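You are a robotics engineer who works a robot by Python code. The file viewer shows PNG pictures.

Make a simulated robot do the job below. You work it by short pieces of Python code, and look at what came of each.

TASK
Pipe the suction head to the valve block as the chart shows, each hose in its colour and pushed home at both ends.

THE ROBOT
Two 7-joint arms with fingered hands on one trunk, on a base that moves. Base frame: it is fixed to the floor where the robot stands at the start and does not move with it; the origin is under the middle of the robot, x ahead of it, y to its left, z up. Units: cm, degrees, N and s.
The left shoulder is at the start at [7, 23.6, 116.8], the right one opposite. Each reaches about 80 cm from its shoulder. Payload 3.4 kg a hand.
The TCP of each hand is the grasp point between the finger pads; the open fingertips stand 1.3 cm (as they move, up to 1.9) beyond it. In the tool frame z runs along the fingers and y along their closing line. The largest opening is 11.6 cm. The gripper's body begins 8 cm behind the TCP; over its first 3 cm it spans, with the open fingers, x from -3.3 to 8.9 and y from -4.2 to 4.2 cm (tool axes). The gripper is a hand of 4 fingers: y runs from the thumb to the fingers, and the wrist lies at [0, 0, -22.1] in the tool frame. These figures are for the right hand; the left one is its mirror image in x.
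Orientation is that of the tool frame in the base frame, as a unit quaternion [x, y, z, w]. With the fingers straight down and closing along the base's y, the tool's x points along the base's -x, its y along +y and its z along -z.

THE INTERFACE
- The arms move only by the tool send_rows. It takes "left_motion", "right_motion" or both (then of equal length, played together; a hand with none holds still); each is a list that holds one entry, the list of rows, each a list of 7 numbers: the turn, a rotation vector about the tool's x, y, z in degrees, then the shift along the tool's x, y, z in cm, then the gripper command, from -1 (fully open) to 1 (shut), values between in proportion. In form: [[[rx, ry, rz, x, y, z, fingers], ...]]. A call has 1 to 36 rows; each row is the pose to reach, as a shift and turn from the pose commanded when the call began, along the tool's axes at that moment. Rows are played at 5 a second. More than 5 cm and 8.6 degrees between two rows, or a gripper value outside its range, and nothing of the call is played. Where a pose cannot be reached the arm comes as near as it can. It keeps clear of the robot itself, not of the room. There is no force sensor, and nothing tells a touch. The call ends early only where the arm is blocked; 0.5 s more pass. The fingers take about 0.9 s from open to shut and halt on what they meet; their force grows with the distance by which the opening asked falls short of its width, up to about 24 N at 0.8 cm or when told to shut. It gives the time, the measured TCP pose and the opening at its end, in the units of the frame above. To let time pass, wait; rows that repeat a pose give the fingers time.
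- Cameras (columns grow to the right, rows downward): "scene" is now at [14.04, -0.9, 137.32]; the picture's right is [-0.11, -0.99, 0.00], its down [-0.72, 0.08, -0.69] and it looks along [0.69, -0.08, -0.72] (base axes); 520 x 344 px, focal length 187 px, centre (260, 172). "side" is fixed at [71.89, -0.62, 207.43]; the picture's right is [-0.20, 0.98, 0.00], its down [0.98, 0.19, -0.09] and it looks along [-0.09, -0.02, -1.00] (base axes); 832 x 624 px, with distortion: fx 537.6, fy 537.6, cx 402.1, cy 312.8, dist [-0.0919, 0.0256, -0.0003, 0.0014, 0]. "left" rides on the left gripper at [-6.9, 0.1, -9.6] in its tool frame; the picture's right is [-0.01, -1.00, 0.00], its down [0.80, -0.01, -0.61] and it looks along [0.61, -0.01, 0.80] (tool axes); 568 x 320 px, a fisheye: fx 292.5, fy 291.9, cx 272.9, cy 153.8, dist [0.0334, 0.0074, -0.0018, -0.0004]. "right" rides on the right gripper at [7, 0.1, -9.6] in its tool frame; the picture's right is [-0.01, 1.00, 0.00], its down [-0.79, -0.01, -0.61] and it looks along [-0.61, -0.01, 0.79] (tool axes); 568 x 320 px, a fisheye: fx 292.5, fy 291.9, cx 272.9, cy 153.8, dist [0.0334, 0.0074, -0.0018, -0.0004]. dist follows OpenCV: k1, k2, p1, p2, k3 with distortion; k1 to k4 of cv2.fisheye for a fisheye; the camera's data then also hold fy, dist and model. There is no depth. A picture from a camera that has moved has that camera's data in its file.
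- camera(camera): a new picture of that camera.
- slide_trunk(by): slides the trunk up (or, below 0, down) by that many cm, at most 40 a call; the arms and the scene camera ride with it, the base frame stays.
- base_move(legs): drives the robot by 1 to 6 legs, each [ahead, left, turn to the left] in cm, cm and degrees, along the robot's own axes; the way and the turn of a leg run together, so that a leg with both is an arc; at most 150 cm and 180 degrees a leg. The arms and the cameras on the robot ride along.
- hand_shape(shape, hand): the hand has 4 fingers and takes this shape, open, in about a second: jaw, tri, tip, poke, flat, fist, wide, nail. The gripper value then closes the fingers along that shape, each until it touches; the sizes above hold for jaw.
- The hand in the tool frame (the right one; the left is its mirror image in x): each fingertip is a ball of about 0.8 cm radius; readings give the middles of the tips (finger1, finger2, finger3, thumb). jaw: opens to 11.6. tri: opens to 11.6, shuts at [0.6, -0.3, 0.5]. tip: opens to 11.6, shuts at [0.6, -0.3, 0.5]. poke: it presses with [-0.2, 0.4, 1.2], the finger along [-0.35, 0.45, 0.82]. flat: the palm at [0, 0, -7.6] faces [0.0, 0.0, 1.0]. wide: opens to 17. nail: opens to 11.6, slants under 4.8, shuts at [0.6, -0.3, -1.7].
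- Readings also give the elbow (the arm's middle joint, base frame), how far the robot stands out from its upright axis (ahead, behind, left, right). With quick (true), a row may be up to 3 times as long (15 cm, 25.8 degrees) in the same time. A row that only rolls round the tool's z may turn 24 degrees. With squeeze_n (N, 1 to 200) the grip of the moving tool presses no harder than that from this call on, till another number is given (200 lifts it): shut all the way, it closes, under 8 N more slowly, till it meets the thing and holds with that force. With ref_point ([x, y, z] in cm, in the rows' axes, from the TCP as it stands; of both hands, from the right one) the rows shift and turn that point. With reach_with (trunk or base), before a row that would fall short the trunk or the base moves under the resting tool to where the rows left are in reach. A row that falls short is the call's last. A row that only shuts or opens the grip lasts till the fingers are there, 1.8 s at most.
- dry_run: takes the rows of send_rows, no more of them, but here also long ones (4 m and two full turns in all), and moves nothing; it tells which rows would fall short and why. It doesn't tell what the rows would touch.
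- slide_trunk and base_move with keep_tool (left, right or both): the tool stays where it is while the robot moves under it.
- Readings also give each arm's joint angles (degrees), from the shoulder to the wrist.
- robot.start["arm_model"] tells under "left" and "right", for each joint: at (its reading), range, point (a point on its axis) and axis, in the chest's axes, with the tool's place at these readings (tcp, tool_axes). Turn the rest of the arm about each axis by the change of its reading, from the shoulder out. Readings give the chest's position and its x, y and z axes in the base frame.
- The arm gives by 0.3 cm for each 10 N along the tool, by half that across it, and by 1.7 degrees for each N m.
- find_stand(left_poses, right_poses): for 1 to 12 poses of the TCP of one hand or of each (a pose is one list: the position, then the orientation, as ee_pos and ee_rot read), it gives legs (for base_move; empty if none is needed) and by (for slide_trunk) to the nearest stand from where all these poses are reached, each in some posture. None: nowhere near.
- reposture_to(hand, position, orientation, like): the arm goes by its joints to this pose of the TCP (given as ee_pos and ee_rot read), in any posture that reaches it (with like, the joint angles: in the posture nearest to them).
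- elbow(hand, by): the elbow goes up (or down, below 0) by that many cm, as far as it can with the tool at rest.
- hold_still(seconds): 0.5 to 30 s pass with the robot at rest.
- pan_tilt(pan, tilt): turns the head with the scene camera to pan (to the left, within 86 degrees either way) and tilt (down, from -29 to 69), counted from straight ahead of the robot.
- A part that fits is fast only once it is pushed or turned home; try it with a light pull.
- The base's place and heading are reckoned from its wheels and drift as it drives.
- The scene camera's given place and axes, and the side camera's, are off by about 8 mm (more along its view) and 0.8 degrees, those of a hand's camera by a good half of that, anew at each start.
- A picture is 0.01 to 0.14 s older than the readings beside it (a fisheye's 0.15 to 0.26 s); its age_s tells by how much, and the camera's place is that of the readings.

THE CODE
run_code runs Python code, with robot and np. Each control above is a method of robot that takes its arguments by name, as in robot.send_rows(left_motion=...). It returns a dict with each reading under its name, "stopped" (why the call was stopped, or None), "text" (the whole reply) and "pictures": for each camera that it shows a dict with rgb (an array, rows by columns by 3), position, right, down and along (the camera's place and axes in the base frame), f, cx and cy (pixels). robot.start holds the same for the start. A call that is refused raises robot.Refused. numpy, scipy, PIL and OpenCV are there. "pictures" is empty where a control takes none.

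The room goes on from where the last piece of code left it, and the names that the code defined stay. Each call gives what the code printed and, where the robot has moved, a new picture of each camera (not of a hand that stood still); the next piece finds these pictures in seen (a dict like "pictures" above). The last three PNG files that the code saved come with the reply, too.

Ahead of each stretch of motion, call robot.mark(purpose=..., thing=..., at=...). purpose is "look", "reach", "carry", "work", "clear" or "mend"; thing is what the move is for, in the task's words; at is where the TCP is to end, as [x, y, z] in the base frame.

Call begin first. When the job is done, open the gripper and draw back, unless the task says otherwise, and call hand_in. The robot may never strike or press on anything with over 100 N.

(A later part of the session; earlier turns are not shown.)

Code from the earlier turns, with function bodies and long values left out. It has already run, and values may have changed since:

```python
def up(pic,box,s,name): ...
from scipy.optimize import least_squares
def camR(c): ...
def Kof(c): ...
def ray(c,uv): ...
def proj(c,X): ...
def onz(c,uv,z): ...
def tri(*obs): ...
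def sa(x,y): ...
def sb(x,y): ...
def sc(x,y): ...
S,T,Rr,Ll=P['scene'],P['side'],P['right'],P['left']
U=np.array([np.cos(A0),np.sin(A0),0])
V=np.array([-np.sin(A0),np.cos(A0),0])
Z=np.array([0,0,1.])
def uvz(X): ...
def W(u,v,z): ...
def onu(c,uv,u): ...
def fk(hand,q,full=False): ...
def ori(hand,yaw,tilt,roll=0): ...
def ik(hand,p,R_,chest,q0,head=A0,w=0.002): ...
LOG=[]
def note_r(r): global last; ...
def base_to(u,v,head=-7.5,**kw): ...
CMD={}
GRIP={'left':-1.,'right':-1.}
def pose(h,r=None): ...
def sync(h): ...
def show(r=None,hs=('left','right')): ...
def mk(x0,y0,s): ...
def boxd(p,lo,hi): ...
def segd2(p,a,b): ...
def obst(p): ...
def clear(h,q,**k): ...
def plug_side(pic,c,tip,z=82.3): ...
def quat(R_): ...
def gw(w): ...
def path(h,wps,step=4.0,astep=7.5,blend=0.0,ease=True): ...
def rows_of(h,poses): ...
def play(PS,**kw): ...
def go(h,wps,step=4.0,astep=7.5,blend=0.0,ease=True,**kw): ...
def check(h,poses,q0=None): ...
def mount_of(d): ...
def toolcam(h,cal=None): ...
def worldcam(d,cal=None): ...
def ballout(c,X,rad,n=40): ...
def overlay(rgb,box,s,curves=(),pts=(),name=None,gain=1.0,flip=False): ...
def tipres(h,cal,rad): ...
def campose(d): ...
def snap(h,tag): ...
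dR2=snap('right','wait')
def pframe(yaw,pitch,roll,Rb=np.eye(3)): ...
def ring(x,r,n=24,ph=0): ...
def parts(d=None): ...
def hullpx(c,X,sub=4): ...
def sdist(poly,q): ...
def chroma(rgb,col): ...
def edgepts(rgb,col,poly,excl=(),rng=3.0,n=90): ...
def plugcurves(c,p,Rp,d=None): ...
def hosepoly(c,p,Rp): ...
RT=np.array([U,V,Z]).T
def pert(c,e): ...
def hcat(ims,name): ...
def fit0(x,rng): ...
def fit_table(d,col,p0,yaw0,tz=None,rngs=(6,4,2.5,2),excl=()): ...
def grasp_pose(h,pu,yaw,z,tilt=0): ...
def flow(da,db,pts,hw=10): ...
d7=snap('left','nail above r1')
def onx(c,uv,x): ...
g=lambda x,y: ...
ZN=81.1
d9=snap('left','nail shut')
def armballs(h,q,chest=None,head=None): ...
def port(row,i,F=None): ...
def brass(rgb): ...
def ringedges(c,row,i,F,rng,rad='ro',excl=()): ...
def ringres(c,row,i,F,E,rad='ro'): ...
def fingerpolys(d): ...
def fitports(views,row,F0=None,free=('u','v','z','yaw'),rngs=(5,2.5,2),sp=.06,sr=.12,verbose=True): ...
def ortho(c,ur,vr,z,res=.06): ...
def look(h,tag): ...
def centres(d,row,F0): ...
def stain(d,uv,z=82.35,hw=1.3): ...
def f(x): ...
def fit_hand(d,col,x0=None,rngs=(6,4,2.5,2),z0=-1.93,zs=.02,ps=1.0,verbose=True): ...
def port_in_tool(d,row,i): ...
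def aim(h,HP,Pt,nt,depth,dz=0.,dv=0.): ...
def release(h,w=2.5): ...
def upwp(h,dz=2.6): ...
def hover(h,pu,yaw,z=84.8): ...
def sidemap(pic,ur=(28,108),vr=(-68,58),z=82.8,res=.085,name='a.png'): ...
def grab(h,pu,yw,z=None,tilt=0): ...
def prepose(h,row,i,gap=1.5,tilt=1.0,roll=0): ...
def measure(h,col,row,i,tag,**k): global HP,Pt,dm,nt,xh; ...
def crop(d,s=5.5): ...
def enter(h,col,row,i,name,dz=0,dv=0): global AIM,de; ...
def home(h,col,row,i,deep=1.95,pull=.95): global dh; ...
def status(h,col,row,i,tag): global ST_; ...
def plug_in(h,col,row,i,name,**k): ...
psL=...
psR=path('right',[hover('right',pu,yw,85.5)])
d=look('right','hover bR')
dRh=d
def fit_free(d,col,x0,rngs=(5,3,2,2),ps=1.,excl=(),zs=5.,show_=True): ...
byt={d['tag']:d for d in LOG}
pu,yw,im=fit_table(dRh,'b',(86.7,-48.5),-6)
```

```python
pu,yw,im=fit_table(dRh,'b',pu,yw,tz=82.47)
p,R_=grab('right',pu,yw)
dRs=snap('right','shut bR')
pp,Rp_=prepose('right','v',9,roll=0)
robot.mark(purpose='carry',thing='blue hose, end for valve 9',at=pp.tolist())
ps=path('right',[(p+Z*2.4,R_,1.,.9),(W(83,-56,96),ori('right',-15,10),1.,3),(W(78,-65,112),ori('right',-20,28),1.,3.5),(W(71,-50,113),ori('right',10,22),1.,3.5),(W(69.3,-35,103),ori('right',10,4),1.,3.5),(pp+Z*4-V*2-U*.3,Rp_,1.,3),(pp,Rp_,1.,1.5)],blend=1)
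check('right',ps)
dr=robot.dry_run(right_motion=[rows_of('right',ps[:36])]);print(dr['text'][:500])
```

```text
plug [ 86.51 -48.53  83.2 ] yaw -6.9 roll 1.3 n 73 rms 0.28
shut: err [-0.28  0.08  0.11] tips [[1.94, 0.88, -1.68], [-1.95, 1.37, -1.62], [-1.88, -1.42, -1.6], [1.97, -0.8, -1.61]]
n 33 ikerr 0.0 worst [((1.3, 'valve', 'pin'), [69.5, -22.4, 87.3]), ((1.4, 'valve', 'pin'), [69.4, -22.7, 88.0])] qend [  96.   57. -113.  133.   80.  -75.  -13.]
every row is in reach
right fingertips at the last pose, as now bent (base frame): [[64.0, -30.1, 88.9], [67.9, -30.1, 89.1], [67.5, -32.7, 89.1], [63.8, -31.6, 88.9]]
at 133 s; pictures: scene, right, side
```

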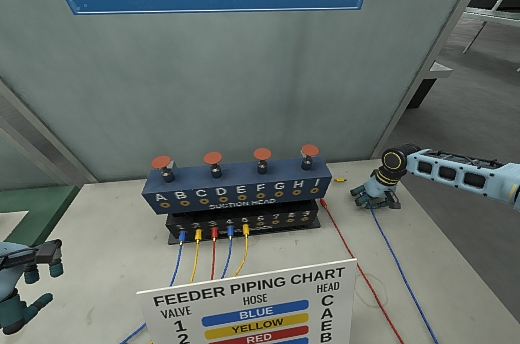

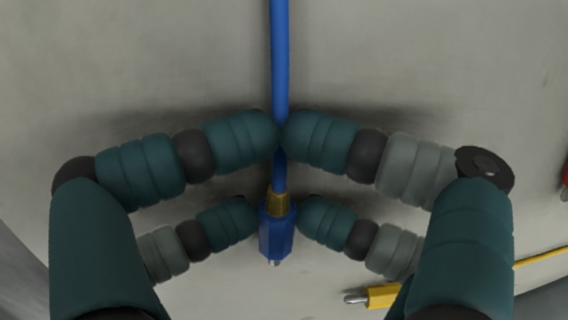

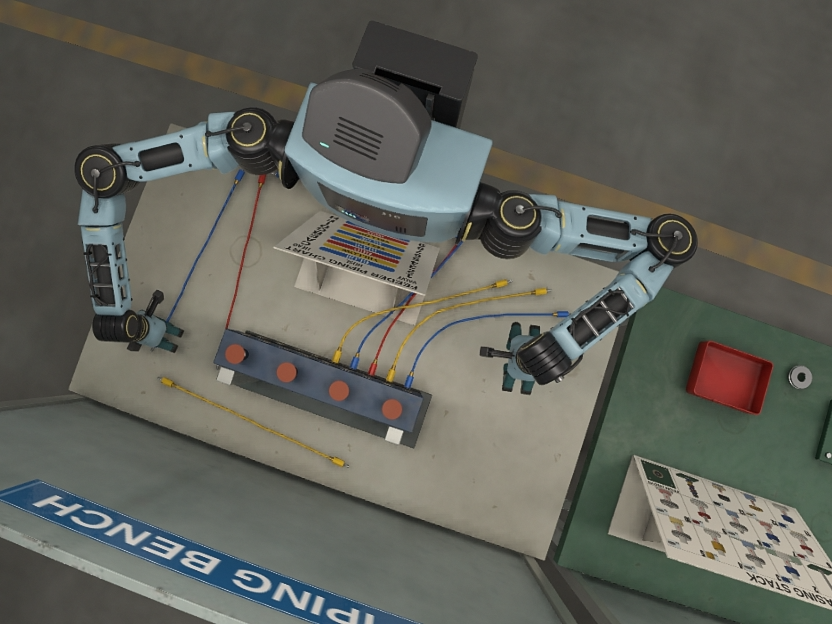

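```python
H,x,im=fit_hand(dRs,'b',z0=-2.0)
H2,x2,im2=fit_hand(d9,'r',z0=-1.88)
hcat([im,im2],'a.png')
```

```text
in hand [-3.78 -0.02 -2.02 -0.84  0.59 -0.56 -0.06] n 65 rms 0.46 tip [-5.23 -0.05 -2.04]
in hand [ 3.66 -0.   -1.9  -0.13  0.65 -1.3  -0.25] n 80 rms 0.53 tip [ 5.11 -0.   -1.92]
at 133 s; pictures: a.png
```

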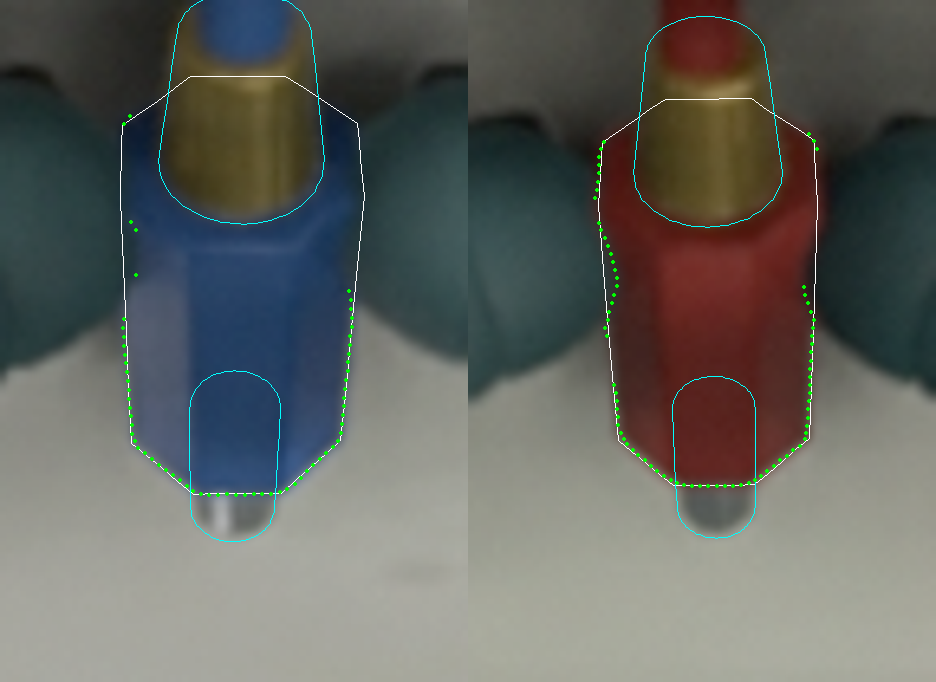

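```python
play({'right':ps})
measure('right','b','v',9,'pre v9',z0=-2.0)
# depth scale against the left camera's blue plugs
for d in (byt['pre v4'],byt['pre v1'],dm): fit_hand(d,'b',z0=-1.95,zs=5,ps=.3)
```

```text
t 141.7 stopped None base [34.41, -9.49, -7.8] chest [ 35.87  -4.8  116.85]
right uvz [ 69.35 -22.3   87.35] err [-0.14  0.07  0.04] [-0.05  0.08  0.19] w 0.24 elbow [ 59.45 -50.03 118.31] q [98.5, 56.9, -114.7, 134.0, 80.0, -73.9, -12.4]
   tips [[1.91, 0.85, -1.67], [-1.92, 1.23, -1.86], [-1.88, -1.34, -1.82], [1.89, -0.63, -1.69]]
in hand [-3.83 -0.04 -2.02 -2.37  0.39  1.38  0.37] n 64 rms 0.45 tip [-5.28 -0.1  -2.03]
{'u': (np.float64(75.956), np.float64(0.054)), 'v': (np.float64(-5.657), np.float64(0.066)), 'zv': (np.float64(89.453), np.float64(0.064)), 'ro': (np.float64(0.972), np.float64(0.005))} [(0, 8, 14), (0, 9, 32)] rms 0.16
[[-0.    0.   -0.   -0.04 -0.03 -0.05]]
port in tool [-6.51 -0.02 -2.02] [-1.   -0.    0.02] port-tip (uvz) [1.23 0.07 0.02]
in hand [ 3.52 -0.06 -2.18  1.55  0.02 -0.07 -0.05] n 64 rms 0.31 tip [ 4.97 -0.1  -2.18]
in hand [ 3.66 -0.03 -2.02  0.67 -0.01 -0.8   0.15] n 63 rms 0.28 tip [ 5.11 -0.05 -2.02]
in hand [-3.7  -0.04 -2.1  -2.16 -0.02  2.18  0.15] n 62 rms 0.24 tip [-5.15 -0.09 -2.1 ]
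at 142 s; pictures: scene, right, side, a.png
```

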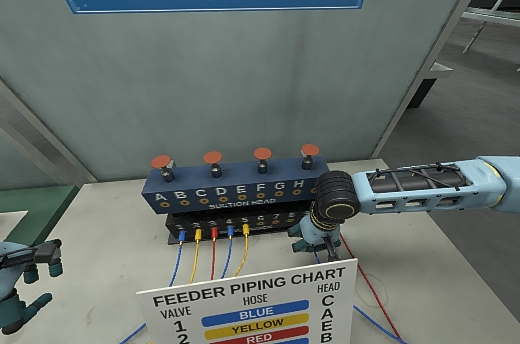

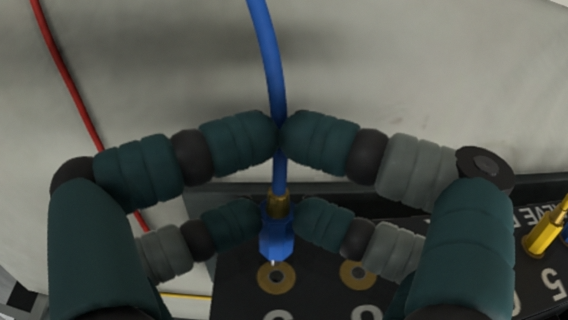

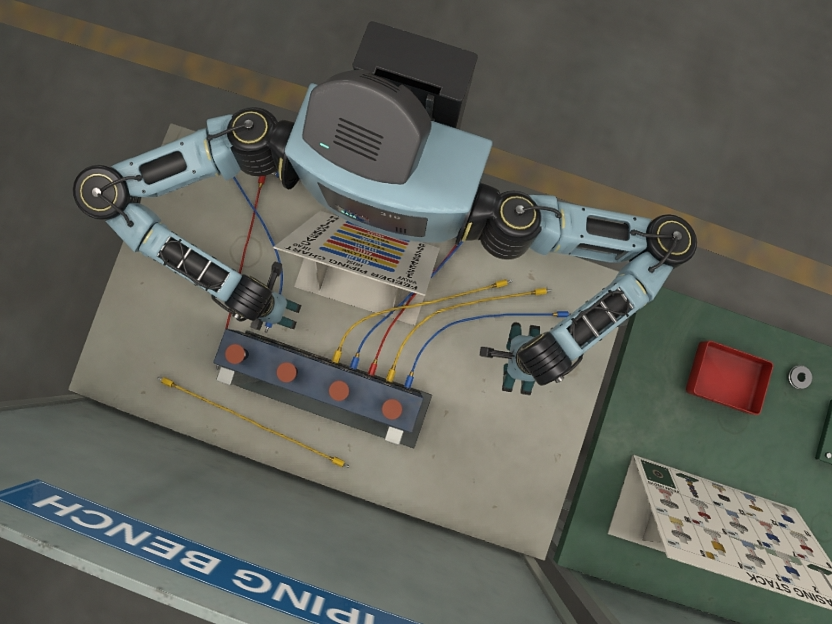

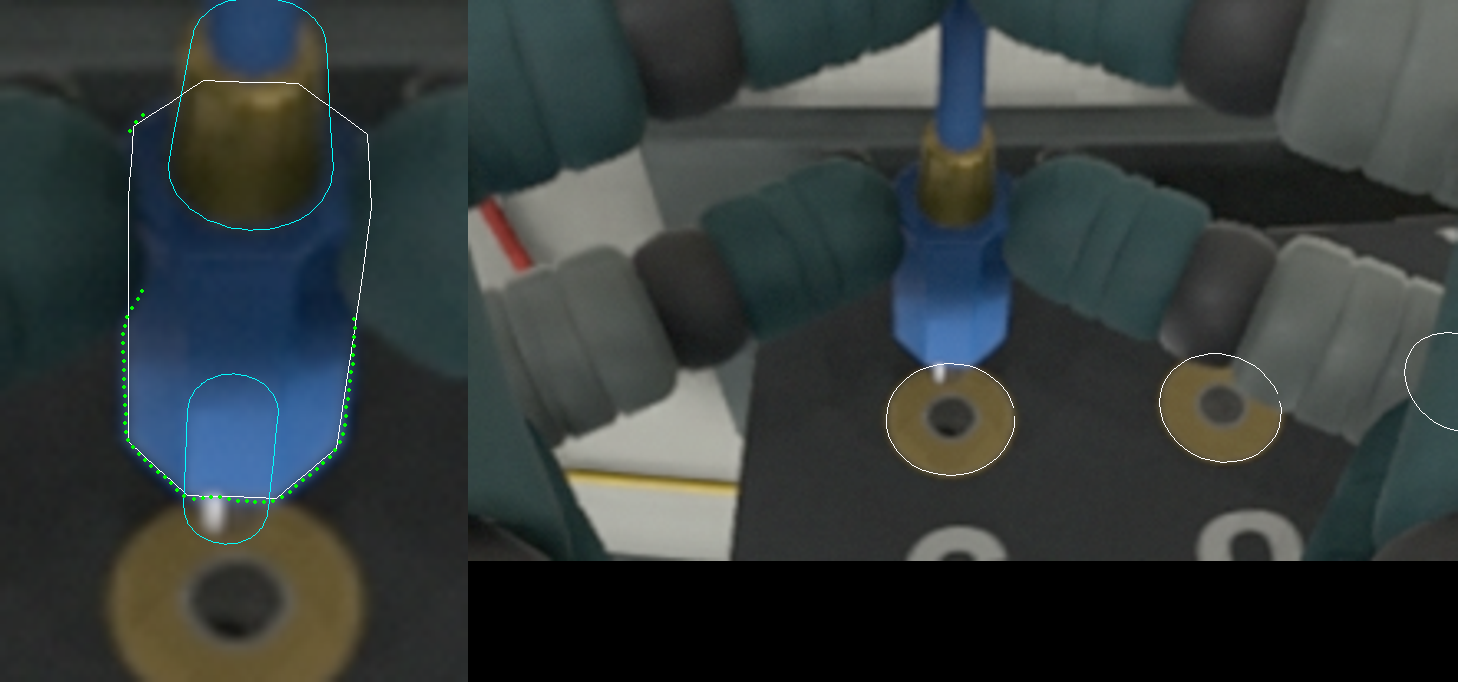

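```python
pp,Rp_=prepose('right','v',6,roll=5)
robot.mark(purpose='carry',thing='blue hose, end for valve 6',at=pp.tolist())
ps=path('right',[(pp-V*5+Z*.6-U*.2,Rp_,1.,3),(pp,Rp_,1.,2.2)],blend=.6)
check('right',ps);play({'right':ps})
measure('right','b','v',6,'pre v6',z0=-1.97)
```

```text
n 6 ikerr 0.0 worst [((1.3, 'valve', 'pin'), [69.5, -10.7, 87.4]), ((1.3, 'valve', 'pin'), [69.6, -9.6, 87.3])] qend [  94.   32. -108.  123.   82.  -70.    2.]
t 143.9 stopped None base [34.41, -9.49, -7.8] chest [ 35.89  -4.76 116.95]
right uvz [69.42 -9.42 87.2 ] err [-0.15  0.17 -0.12] [0.   0.08 0.11] w 0.24 elbow [ 67.06 -40.9  117.65] q [93.3, 32.1, -108.0, 124.1, 81.8, -69.9, 3.0]
   tips [[1.91, 0.85, -1.67], [-1.92, 1.23, -1.86], [-1.88, -1.34, -1.82], [1.89, -0.63, -1.69]]
in hand [-3.89 -0.04 -1.99 -2.45  0.63  0.12  0.2 ] n 66 rms 0.35 tip [-5.34 -0.1  -2.01]
{'u': (np.float64(75.976), np.float64(0.04)), 'v': (np.float64(-5.58), np.float64(0.064)), 'zv': (np.float64(89.363), np.float64(0.062)), 'ro': (np.float64(0.98), np.float64(0.004))} [(0, 5, 12), (0, 6, 32), (0, 7, 20)] rms 0.23
[[-0.    0.   -0.   -0.06 -0.03 -0.  ]]
port in tool [-6.55 -0.08 -2.06] [-1.   -0.    0.02] port-tip (uvz) [1.22 0.01 0.07]
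at 144 s; pictures: scene, right, side, a.png
```

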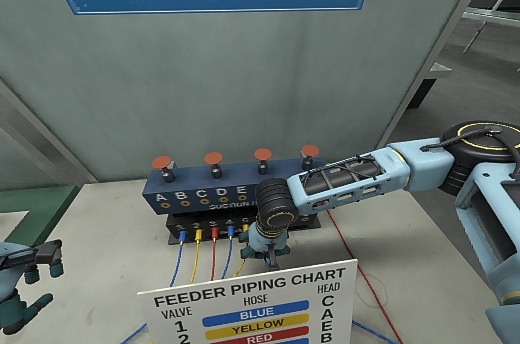

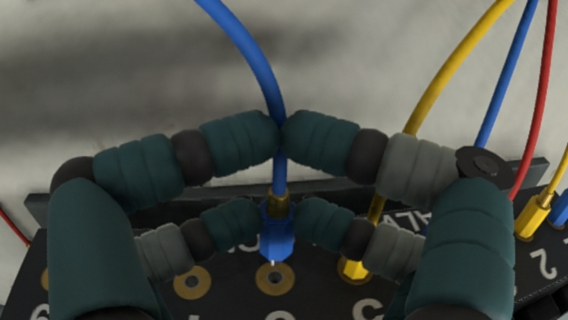

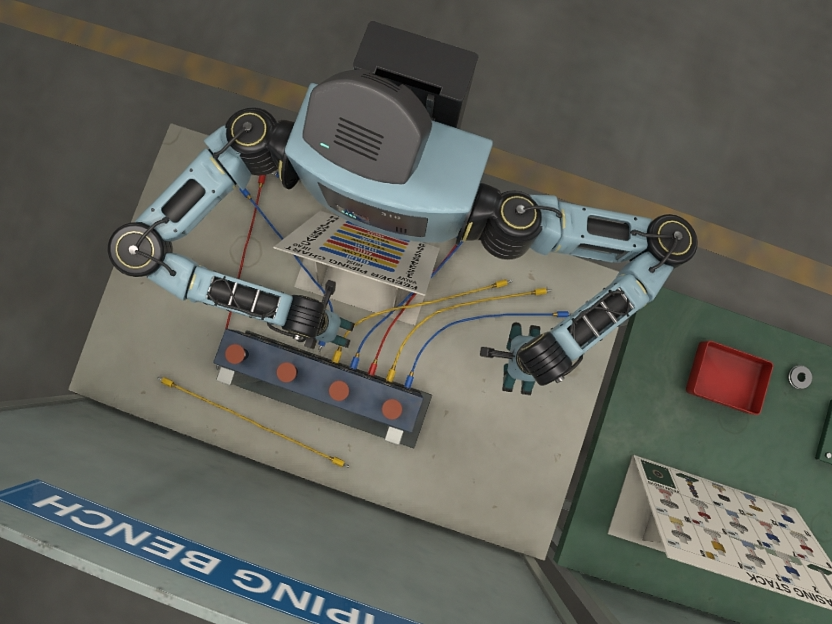

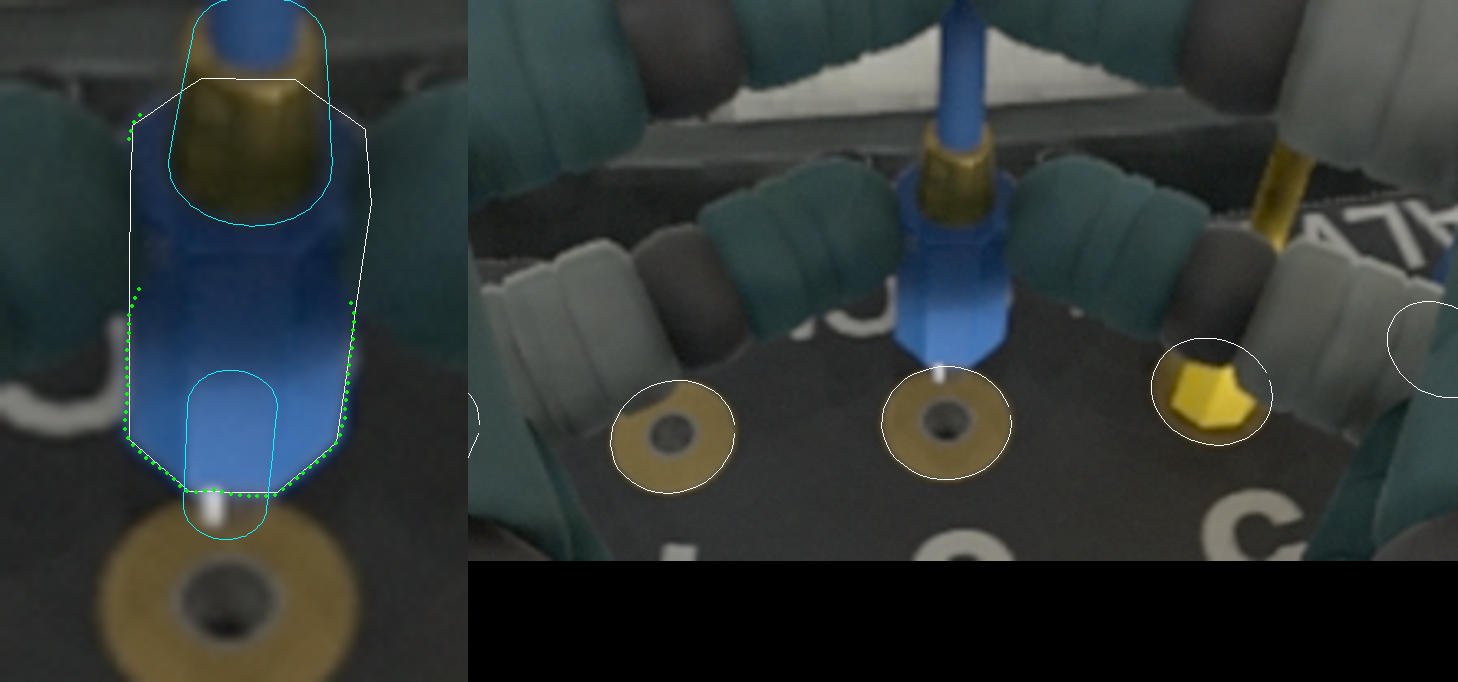

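```python
Z0={'left':-1.93,'right':-1.98}
_fit_hand=fit_hand
def fit_hand(d,col,x0=None,**k):
    k.setdefault('z0',Z0[d['h']]);return _fit_hand(d,col,x0,**k)
enter('right','b','v',6,'blue hose into valve port 6')
```

```text
enter front [-3.88 -0.07 -2.03] yaw/pitch [-2.97  1.4 ] port [-4.87 -0.12 -1.89] gap 0.99 shift 0.05 [(6, 14)] err [-0.23  0.07  0.01]
at 146 s; pictures: scene, right, side, a.png
```

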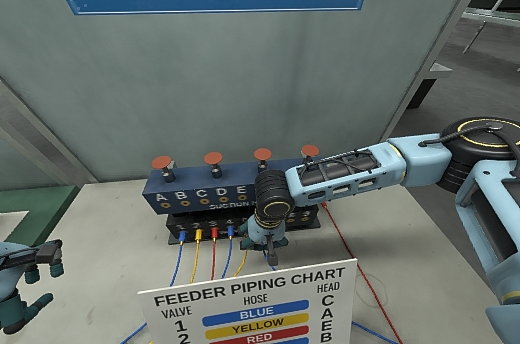

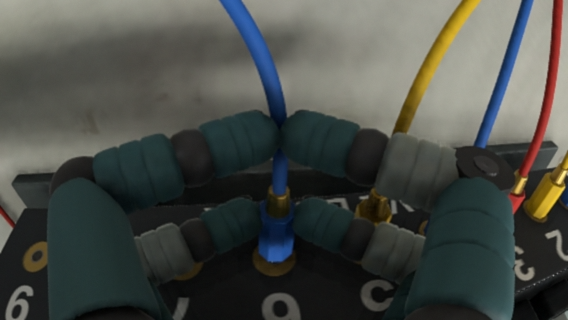

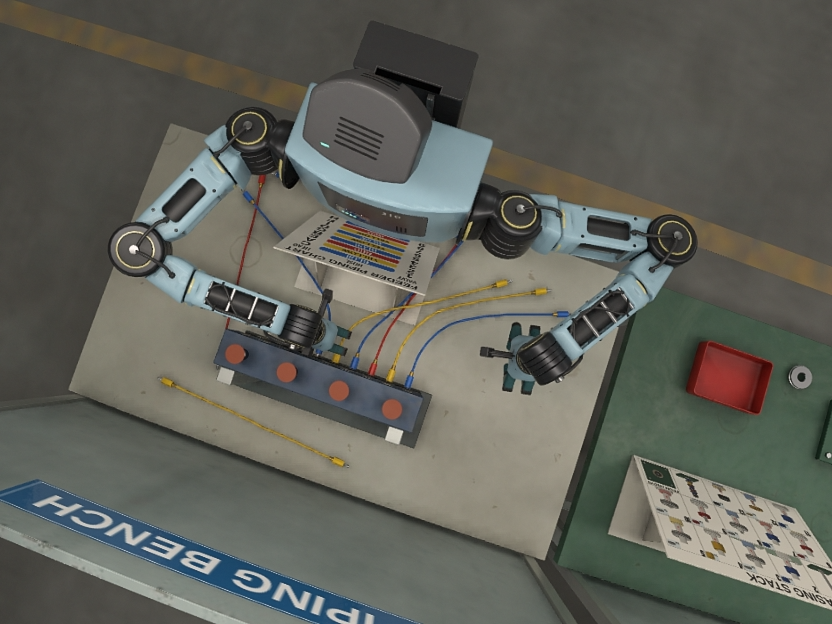

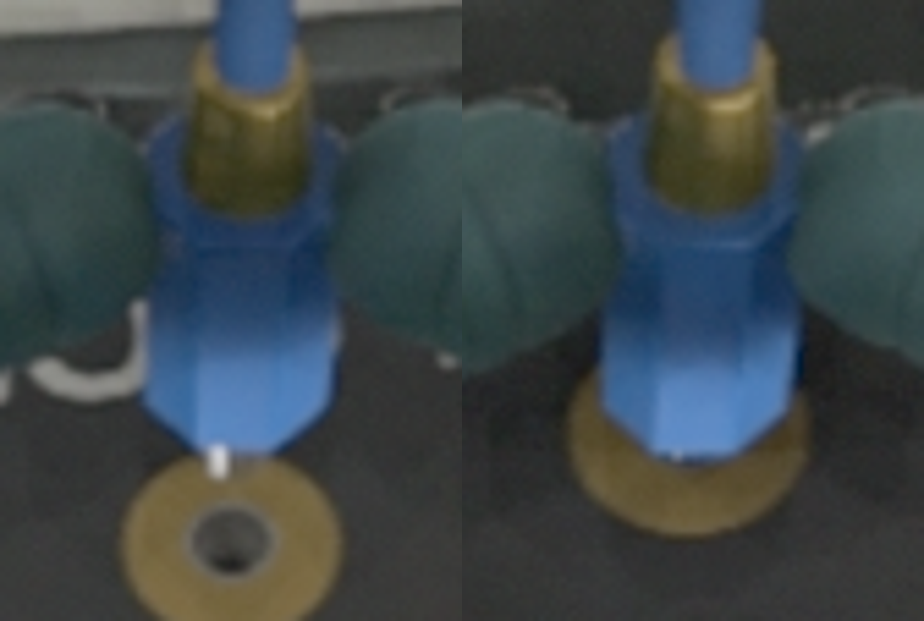

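```python
home('right','b','v',6)
```

```text
pressed err [-0.73  0.06 -0.03]
pulled front [-3.89 -0.07 -2.01] yaw/pitch [-3.98  0.9 ] port [-4.06 -0.05 -1.9 ] gap 0.17 shift 0.03 [(2, 6), (9, 11)] err [0.27 0.07 0.04]
at 149 s; pictures: scene, right, side, a.png
```

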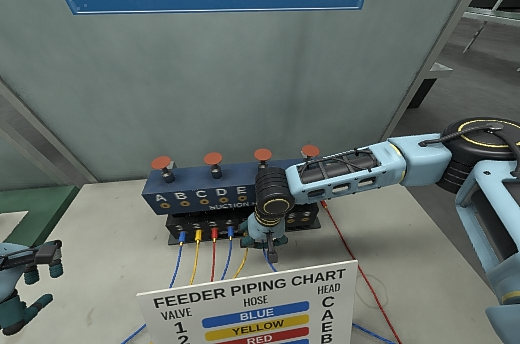

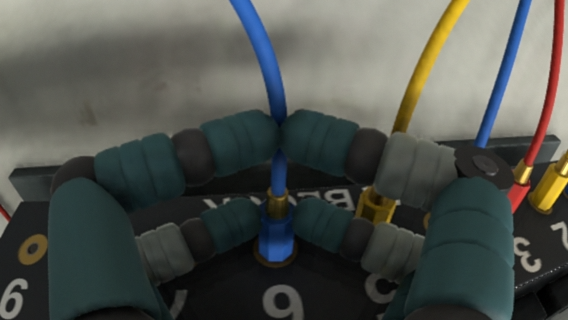

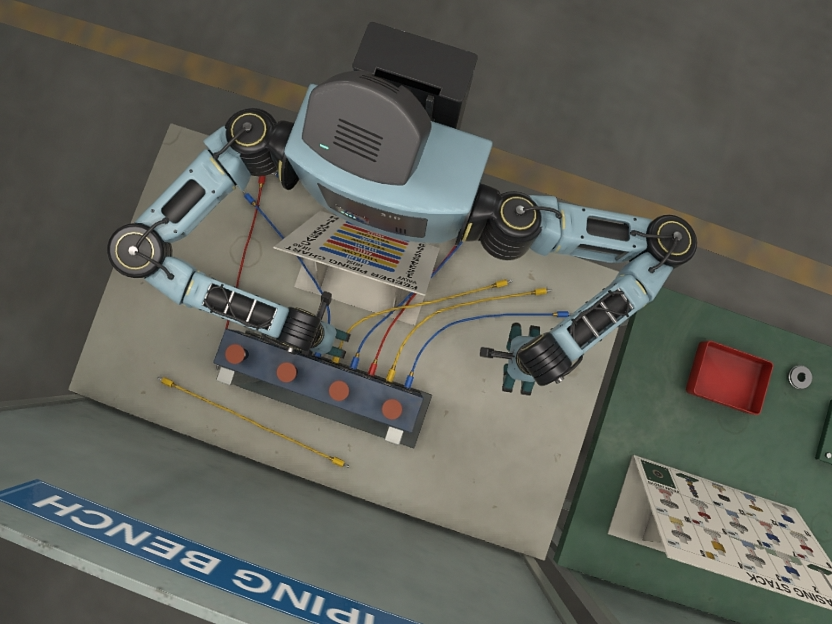

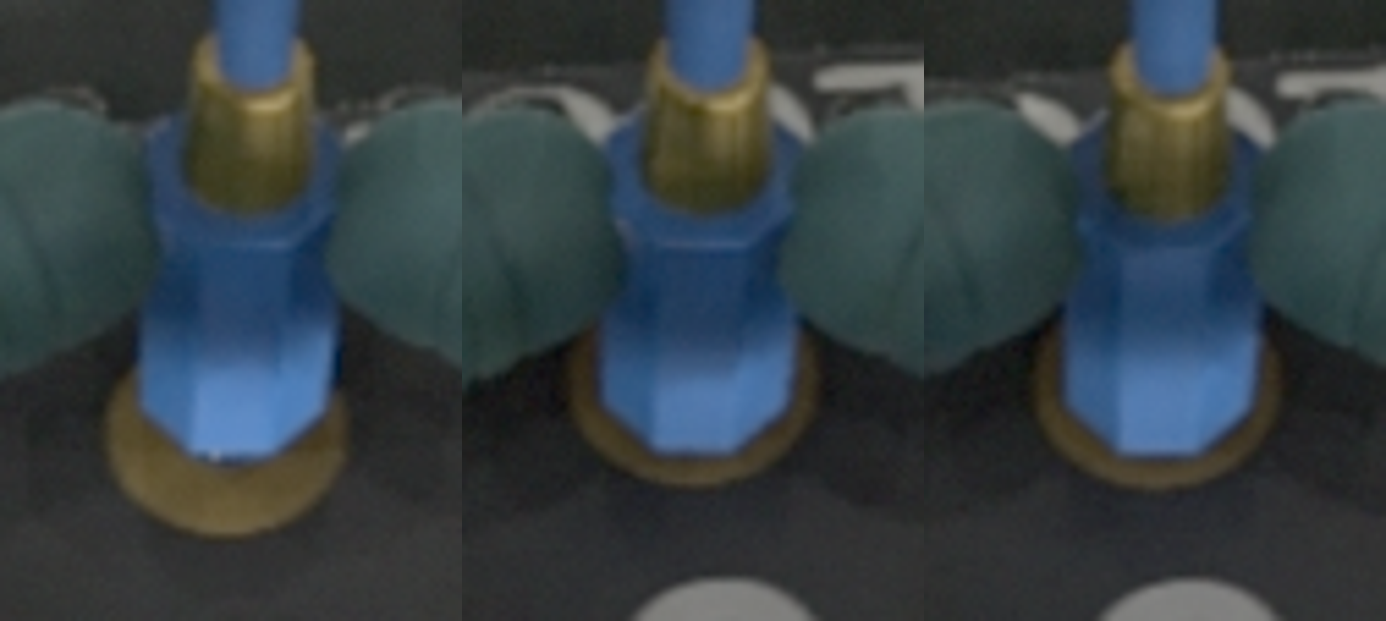

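```python
byt={d['tag']:d for d in LOG}
q=uvz(onz(worldcam(dRh),(532,143),83.6));print(q)
puR,ywR,im=fit_table(dRh,'r',q[:2],8,tz=82.47);im.save('b.png')
c=worldcam(byt['pre v9']);f3=mk(130,150,3.3)
for p_ in [(757-468,345),(733-468,555)]: print('block right end',uvz(onu(c,f3(*p_),75.96)))
c=worldcam(byt['pre v1'])
for p_ in [(1103-468,330),(1108-468,555)]: print('block left end',uvz(onu(c,f3(*p_),76.0)))
c=worldcam(dRh);print('plate',uvz(onz(c,(1360/2.5,412/2.5),82.45)))
tc=toolcam('right');g=lambda x,y:(x/2.5-.3,y/2.5-.3)
print('knuckle outer',onx(tc,g(1371,490),1.9),onx(tc,g(31,520),1.9),'centre',onx(tc,g(1300,465),1.9))
print('yB R',plug_side(T,sb(275,661),sb(238,646),83.0))
c=worldcam(dRs);print(uvz(onz(c,(368,299),83.15)),uvz(onz(c,(345,298),83.15)))
up(dR2['pic'],(330,0,568,280),4,'a.png')
```

```text
[ 85.56 -32.49  83.6 ]
plug [ 85.53 -32.31  83.15] yaw 6.7 roll -2.4 n 74 rms 0.14
block right end [ 75.96 -25.58  88.08]
block right end [ 75.96 -25.55  91.7 ]
block left end [76.   14.51 88.15]
block left end [76.   14.53 92.17]
plate [ 88.89 -28.19  82.45]
knuckle outer [ 1.9   8.08 -5.04] [ 1.9  -7.46 -5.23] centre [ 1.9   7.14 -4.52]
yB R (array([ 94.14, -39.84,  83.  ]), np.float64(-91.76107750714935))
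[ 93.5  -43.57  83.15] [ 92.82 -45.08  83.15]
at 149 s; pictures: b.png, a.png
```

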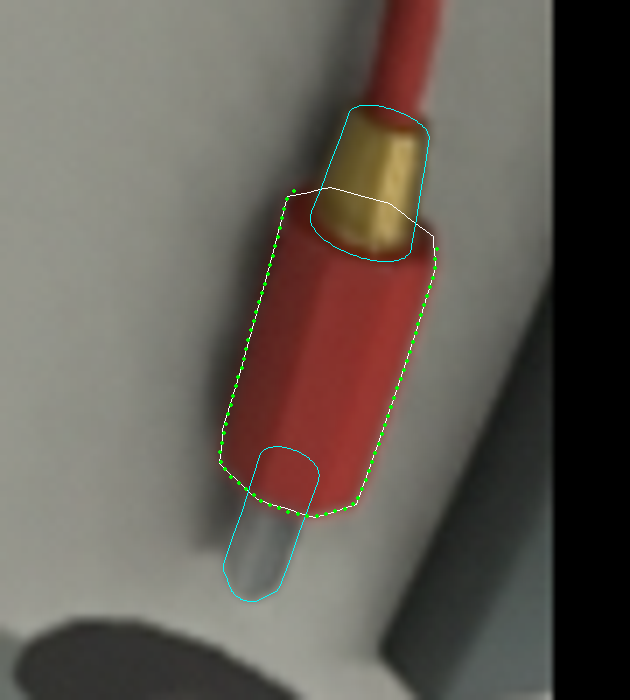

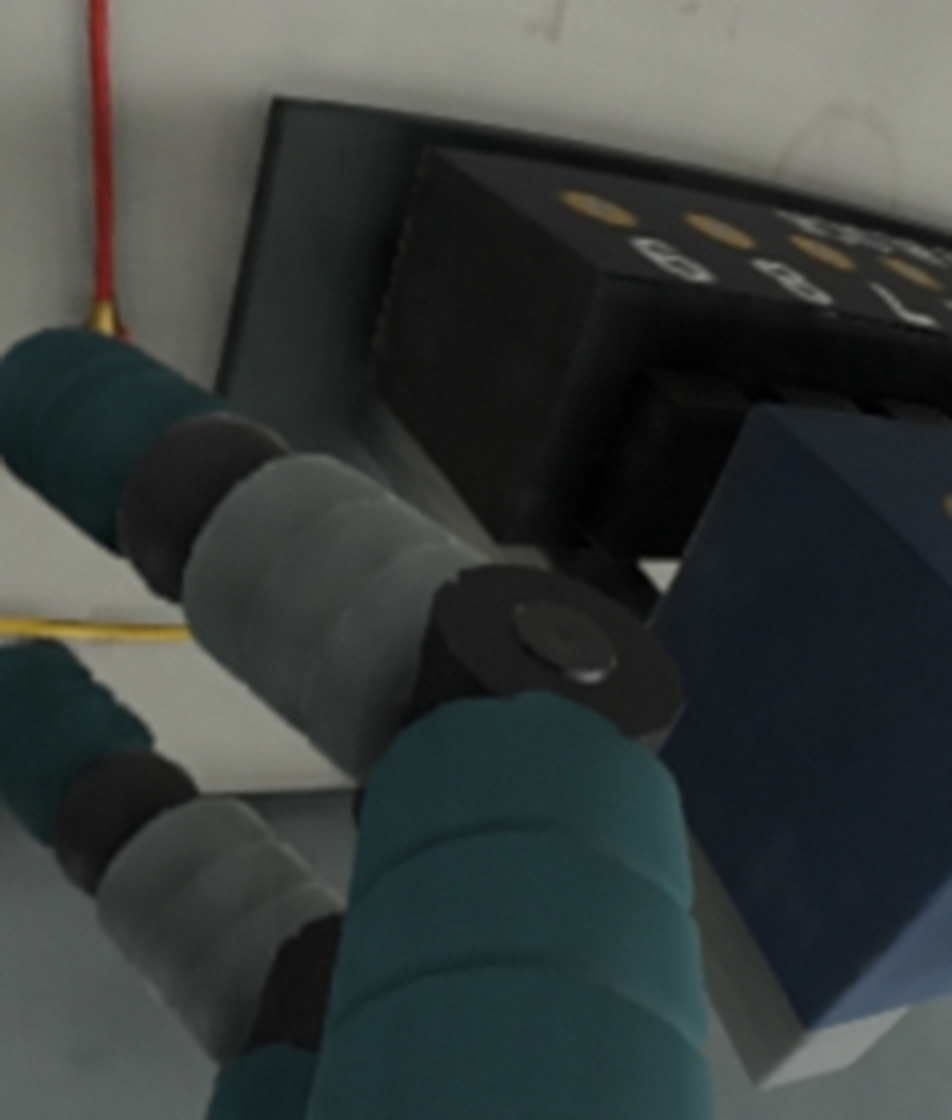

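```python
c=worldcam(byt['pre v9']);print([uvz(onz(c,p_,82.7)) for p_ in [(37,2),(65,80),(98,148)]])
c=worldcam(dR2);print([uvz(onz(c,p_,82.7)) for p_ in [(354,2),(355,40),(356,70)]])
robot.mark(purpose='clear',thing='blue hose at valve 6',at=W(70,-18,91).tolist())
release('right')
ph=W(70.3,-34.2,ZN);Rh=ori('right',5,0)
robot.mark(purpose='reach',thing='red hose',at=ph.tolist())
ps=path('right',[upwp('right'),(W(70,-17,91),ori('right',0,1)),(W(70,-31,88),Rh),(ph+Z*3,Rh,gw(2.8),3)],blend=.6)
check('right',ps[3:]);play({'right':ps})
d=look('right','hover rR hose');show(hs=['right'])
c=worldcam(d);m=chroma(c['rgb'],'r')
for row in (20,70,120,170,200): 
    col=np.argmax(m[row,200:350])+200;print(row,col,uvz(onz(c,(col,row),82.7)))
```

```text
[array([ 62.95, -34.84,  82.7 ]), array([ 67.72, -34.53,  82.7 ]), array([ 72.74, -34.04,  82.7 ])]
[array([ 73.92, -33.83,  82.7 ]), array([ 78.06, -33.27,  82.7 ]), array([ 81.61, -32.7 ,  82.7 ])]
n 7 ikerr 0.0 worst [((0.7, 'valve', 'pin'), [70.2, -16.6, 90.8]), ((0.8, 'valve', 'pin'), [70.0, -24.2, 89.5])] qend [  98.   78. -120.  128.   77.  -71.  -43.]
t 152.7 stopped None base [34.41, -9.49, -7.8] chest [ 35.86  -4.85 117.04]
right uvz [ 70.16 -34.15  83.96] err [-0.14  0.05 -0.14] [ 0.13 -0.1  -0.25] w 2.72 elbow [ 50.02 -55.23 116.33] q [95.8, 79.4, -118.8, 129.2, 75.8, -71.4, -43.3]
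   tips [[1.82, 2.25, -1.73], [-1.89, 2.19, -1.75], [-1.89, -2.17, -1.66], [1.92, -2.24, -1.72]]
20 276 [ 65.62 -34.57  82.7 ]
70 277 [ 67.54 -34.37  82.7 ]
120 283 [ 69.73 -33.93  82.7 ]
170 280 [ 72.49 -33.8   82.7 ]
200 281 [ 74.56 -33.55  82.7 ]
at 153 s; pictures: scene, right, side
```

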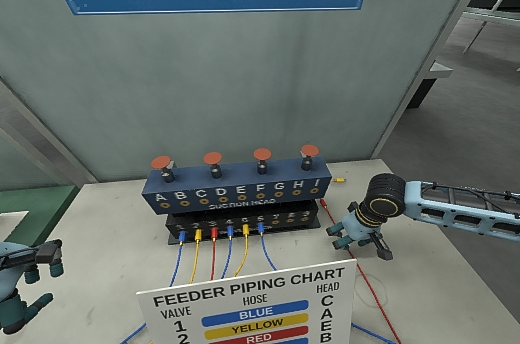

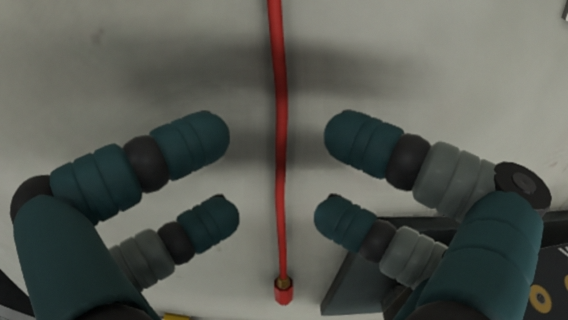

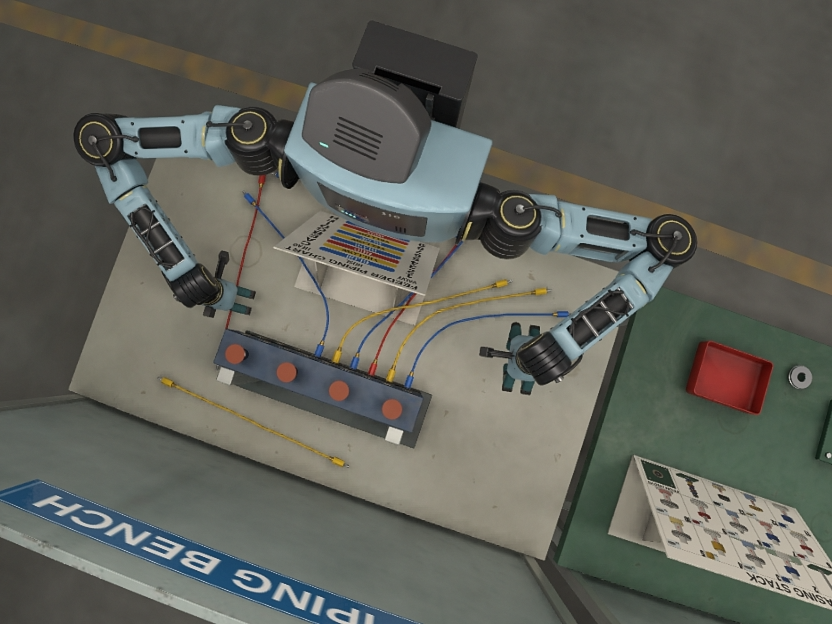

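```python
ph=W(70.3,-34.1,ZN+.05)
ps=path('right',[(ph+Z*1.2,Rh,gw(2.4),1.6),(ph,Rh,gw(2.4),.65)],ease=False);play({'right':ps+[ps[-1]]})
play({'right':[(ph,Rh,1.),(ph,Rh,1.)]},squeeze_n=5)
p2=W(70.5,-40,ZN+.5);R2=ori('right',-14,0)
robot.mark(purpose='work',thing='red hose, drawn clear of the valve block',at=p2.tolist())
go('right',[(ph+Z*.6-V*.6,Rh,1.,.8),(p2,R2,1.,2)],astep=6)
play({'right':[(p2,R2,gw(2.6))]})
c=robot.camera(camera='side')['pictures']['side'];sidemap(c,(30,105),(-68,-10),res=.07)
```

```text
at 157 s; pictures: scene, right, side, a.png
```

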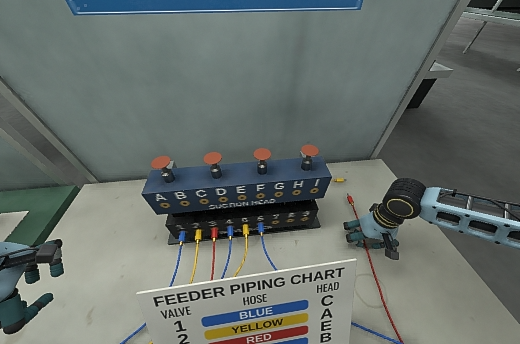

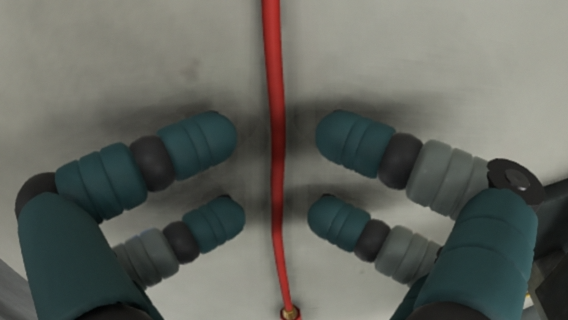

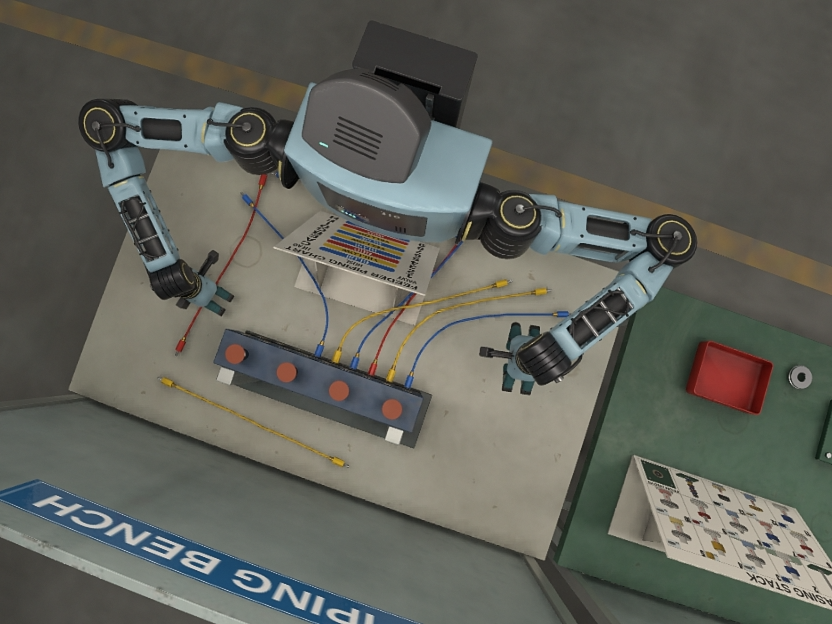

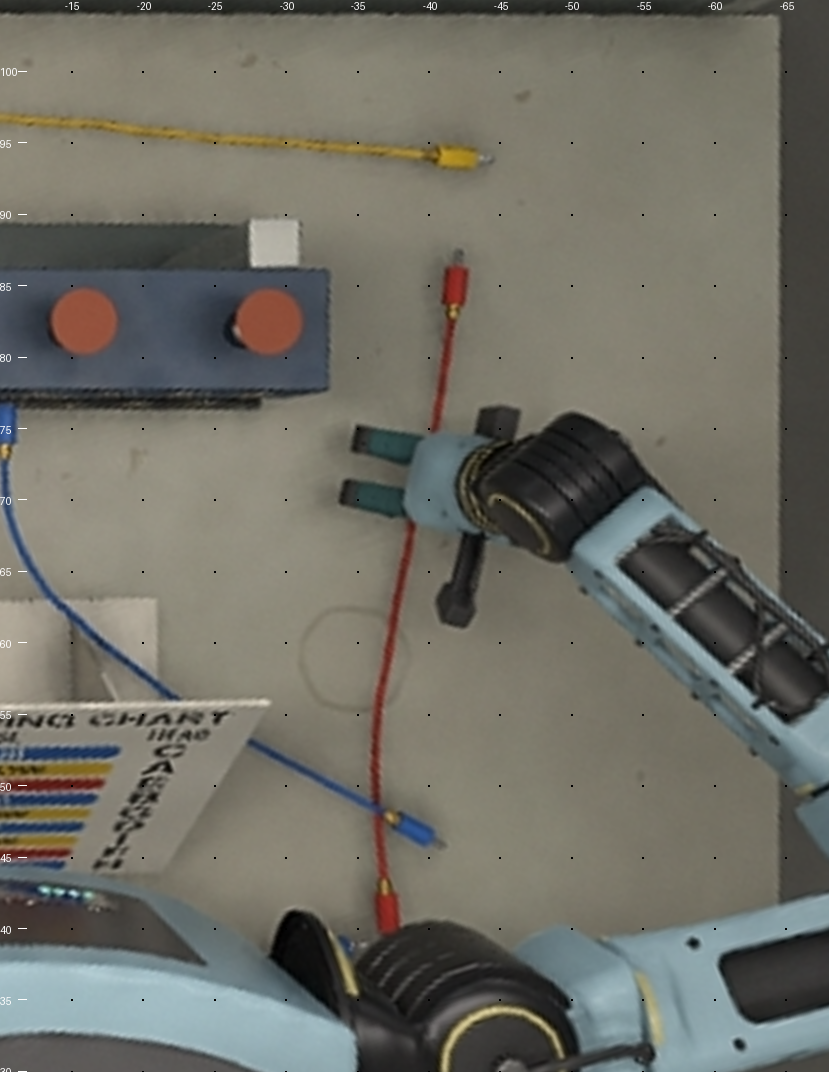

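```python
pu,yw=np.array([85.9,-42.2,83]),-4
robot.mark(purpose='reach',thing='red hose plug',at=grasp_pose('right',pu,yw,ZN)[0].tolist())
ps=path('right',[(CMD['right'][0]+Z*2+U*2,CMD['right'][1],None,2),hover('right',pu,yw,85)],blend=.6,step=3)
check('right',ps);play({'right':ps})
d=look('right','hover rR');show(hs=['right'])
pu,yw,im=fit_table(d,'r',pu,yw,tz=82.47,rngs=(8,6,4,2.5,2));im.save('a.png')
pp,Rp_=prepose('right','v',8,roll=0)
def laypath(pp,Rp_,pre):
    return pre+[(W(66,-56,121.5),ori('right',20,33),1.,3.5),(W(67,-45,118),ori('right',20,25),1.,3.5),(W(69,-35,110),ori('right',15,12),1.,3.5),(W(69.3,-27,100),ori('right',6,2),1.,3.5),(pp+Z*4-V*2.5-U*.2,Rp_,1.,3),(pp,Rp_,1.,1.5)]
ps=path('right',laypath(pp,Rp_,[(W(86,-48,98),ori('right',-10,10),1.,3),(W(82,-58,113),ori('right',-15,28),1.,3.5),(W(68,-62,124),ori('right',10,35),1.,3.5)]),blend=1)
check('right',ps)
print(robot.dry_run(right_motion=[rows_of('right',ps[:36])])['text'][:300])
```

```text
n 6 ikerr 0.0 worst [((6.1, 'plate', 'knuckle'), [71.2, -40.0, 82.3]), ((6.8, 'plate', 'knuckle'), [72.8, -40.1, 83.4])] qend [  94.   67. -113.   95.   90.  -71.  -58.]
t 159.5 stopped None base [34.41, -9.49, -7.8] chest [ 35.82  -4.99 116.6 ]
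right uvz [ 82.08 -41.89  84.95] err [-0.13  0.05 -0.05] [0.11 0.   0.14] w 2.61 elbow [ 55.11 -52.73 117.15] q [97.6, 67.9, -116.3, 97.0, 90.7, -70.4, -58.0]
   tips [[1.88, 2.11, -1.68], [-1.93, 2.15, -1.73], [-1.9, -2.0, -1.8], [1.92, -1.99, -1.74]]
plug [ 85.57 -42.48  83.2 ] yaw -6.7 roll 0.5 n 73 rms 0.29
n 36 ikerr 0.0 worst [((1.3, 'valve', 'pin'), [69.5, -18.6, 87.9]), ((1.3, 'valve', 'pin'), [69.5, -18.2, 87.3])] qend [  88.   48. -103.  130.   79.  -80.   -7.]
every row is in reach
right fingertips at the last pose, as now bent (base frame): [[64.8, -24.7, 88.9], [68.6, -25.2, 89.0], [68.0, -29.4, 89.0], [64.2, -28.8, 88.9]]
at 160 s; pictures: scene, right, side, a.png
```

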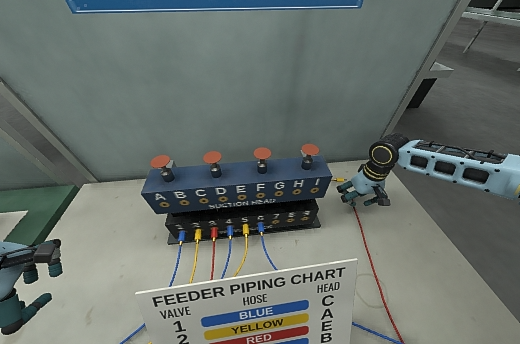

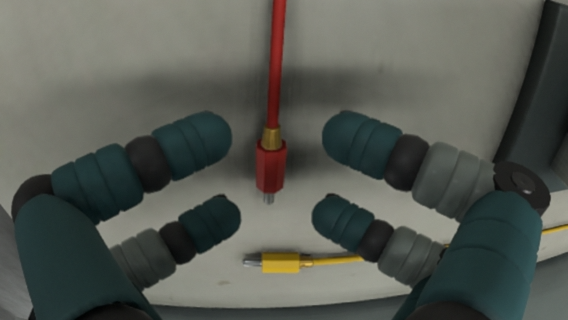

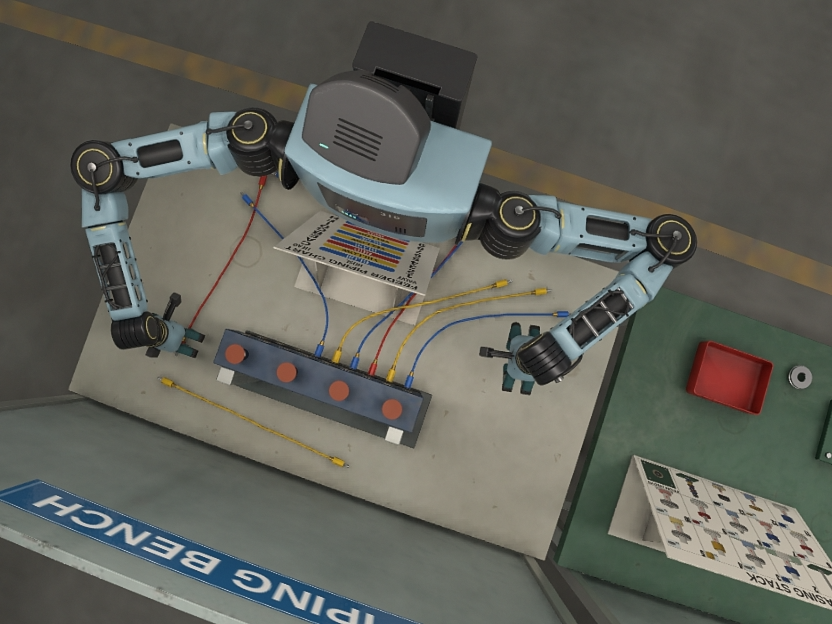

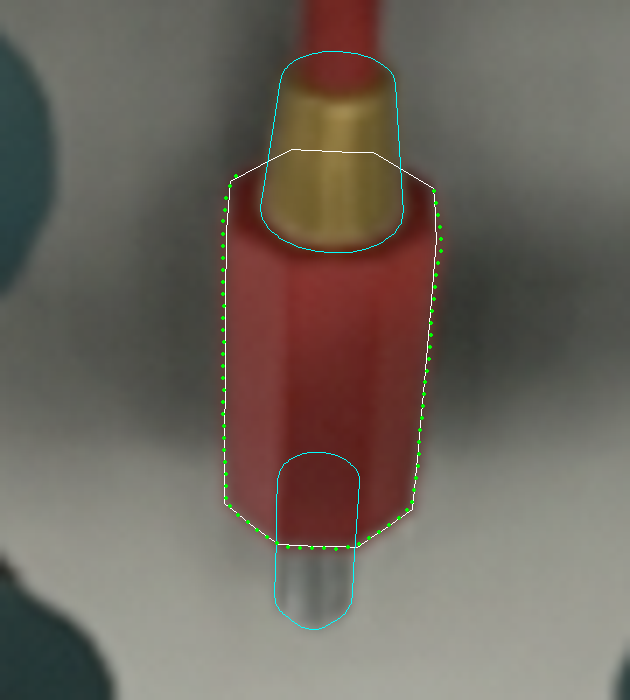

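```python
p,R_=grab('right',pu+[.15,0,0],yw)
robot.mark(purpose='carry',thing='red hose, end for valve 8',at=pp.tolist())
ps=path('right',laypath(pp,Rp_,[(p+Z*2.4,R_,1.,.9),(W(87,-48,96),ori('right',-10,10),1.,3),(W(82,-58,113),ori('right',-15,28),1.,3.5),(W(68,-62,124),ori('right',10,35),1.,3.5)]),blend=1)
print(len(ps))
play({'right':ps[:21]});print(uvz(CMD['right'][0])) if False else None
play({'right':ps[21:]})
measure('right','r','v',8,'pre v8')
```

```text
shut: err [-0.26  0.13  0.09] tips [[1.91, 0.88, -1.73], [-1.86, 1.56, -1.75], [-1.88, -1.43, -1.78], [1.88, -0.76, -1.69]]
39
t 172.5 stopped None base [34.41, -9.49, -7.8] chest [ 35.94  -4.76 116.71]
right uvz [ 69.4  -18.11  87.25] err [-0.12  0.06 -0.06] [ 0.3  -0.01  0.07] w 0.26 elbow [ 61.78 -47.74 112.78] q [78.3, 50.2, -93.7, 131.4, 74.9, -85.0, -7.9]
   tips [[1.91, 0.88, -1.73], [-1.9, 1.3, -1.82], [-1.93, -1.32, -1.79], [1.88, -0.76, -1.69]]
in hand [-3.76 -0.06 -1.98 -2.06 -0.05 -0.74  0.39] n 61 rms 0.38 tip [-5.21 -0.11 -1.98]
{'u': (np.float64(75.925), np.float64(0.042)), 'v': (np.float64(-5.604), np.float64(0.035)), 'zv': (np.float64(89.393), np.float64(0.059)), 'ro': (np.float64(0.971), np.float64(0.005))} [(0, 3, 7), (0, 7, 15), (0, 8, 31), (0, 9, 15)] rms 0.38
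[[-0.    0.   -0.    0.02 -0.1  -0.41]]
port in tool [-6.48 -0.03 -2.04] [-1.   -0.01  0.02] port-tip (uvz) [1.27 0.08 0.08]
at 173 s; pictures: scene, right, side, a.png
```

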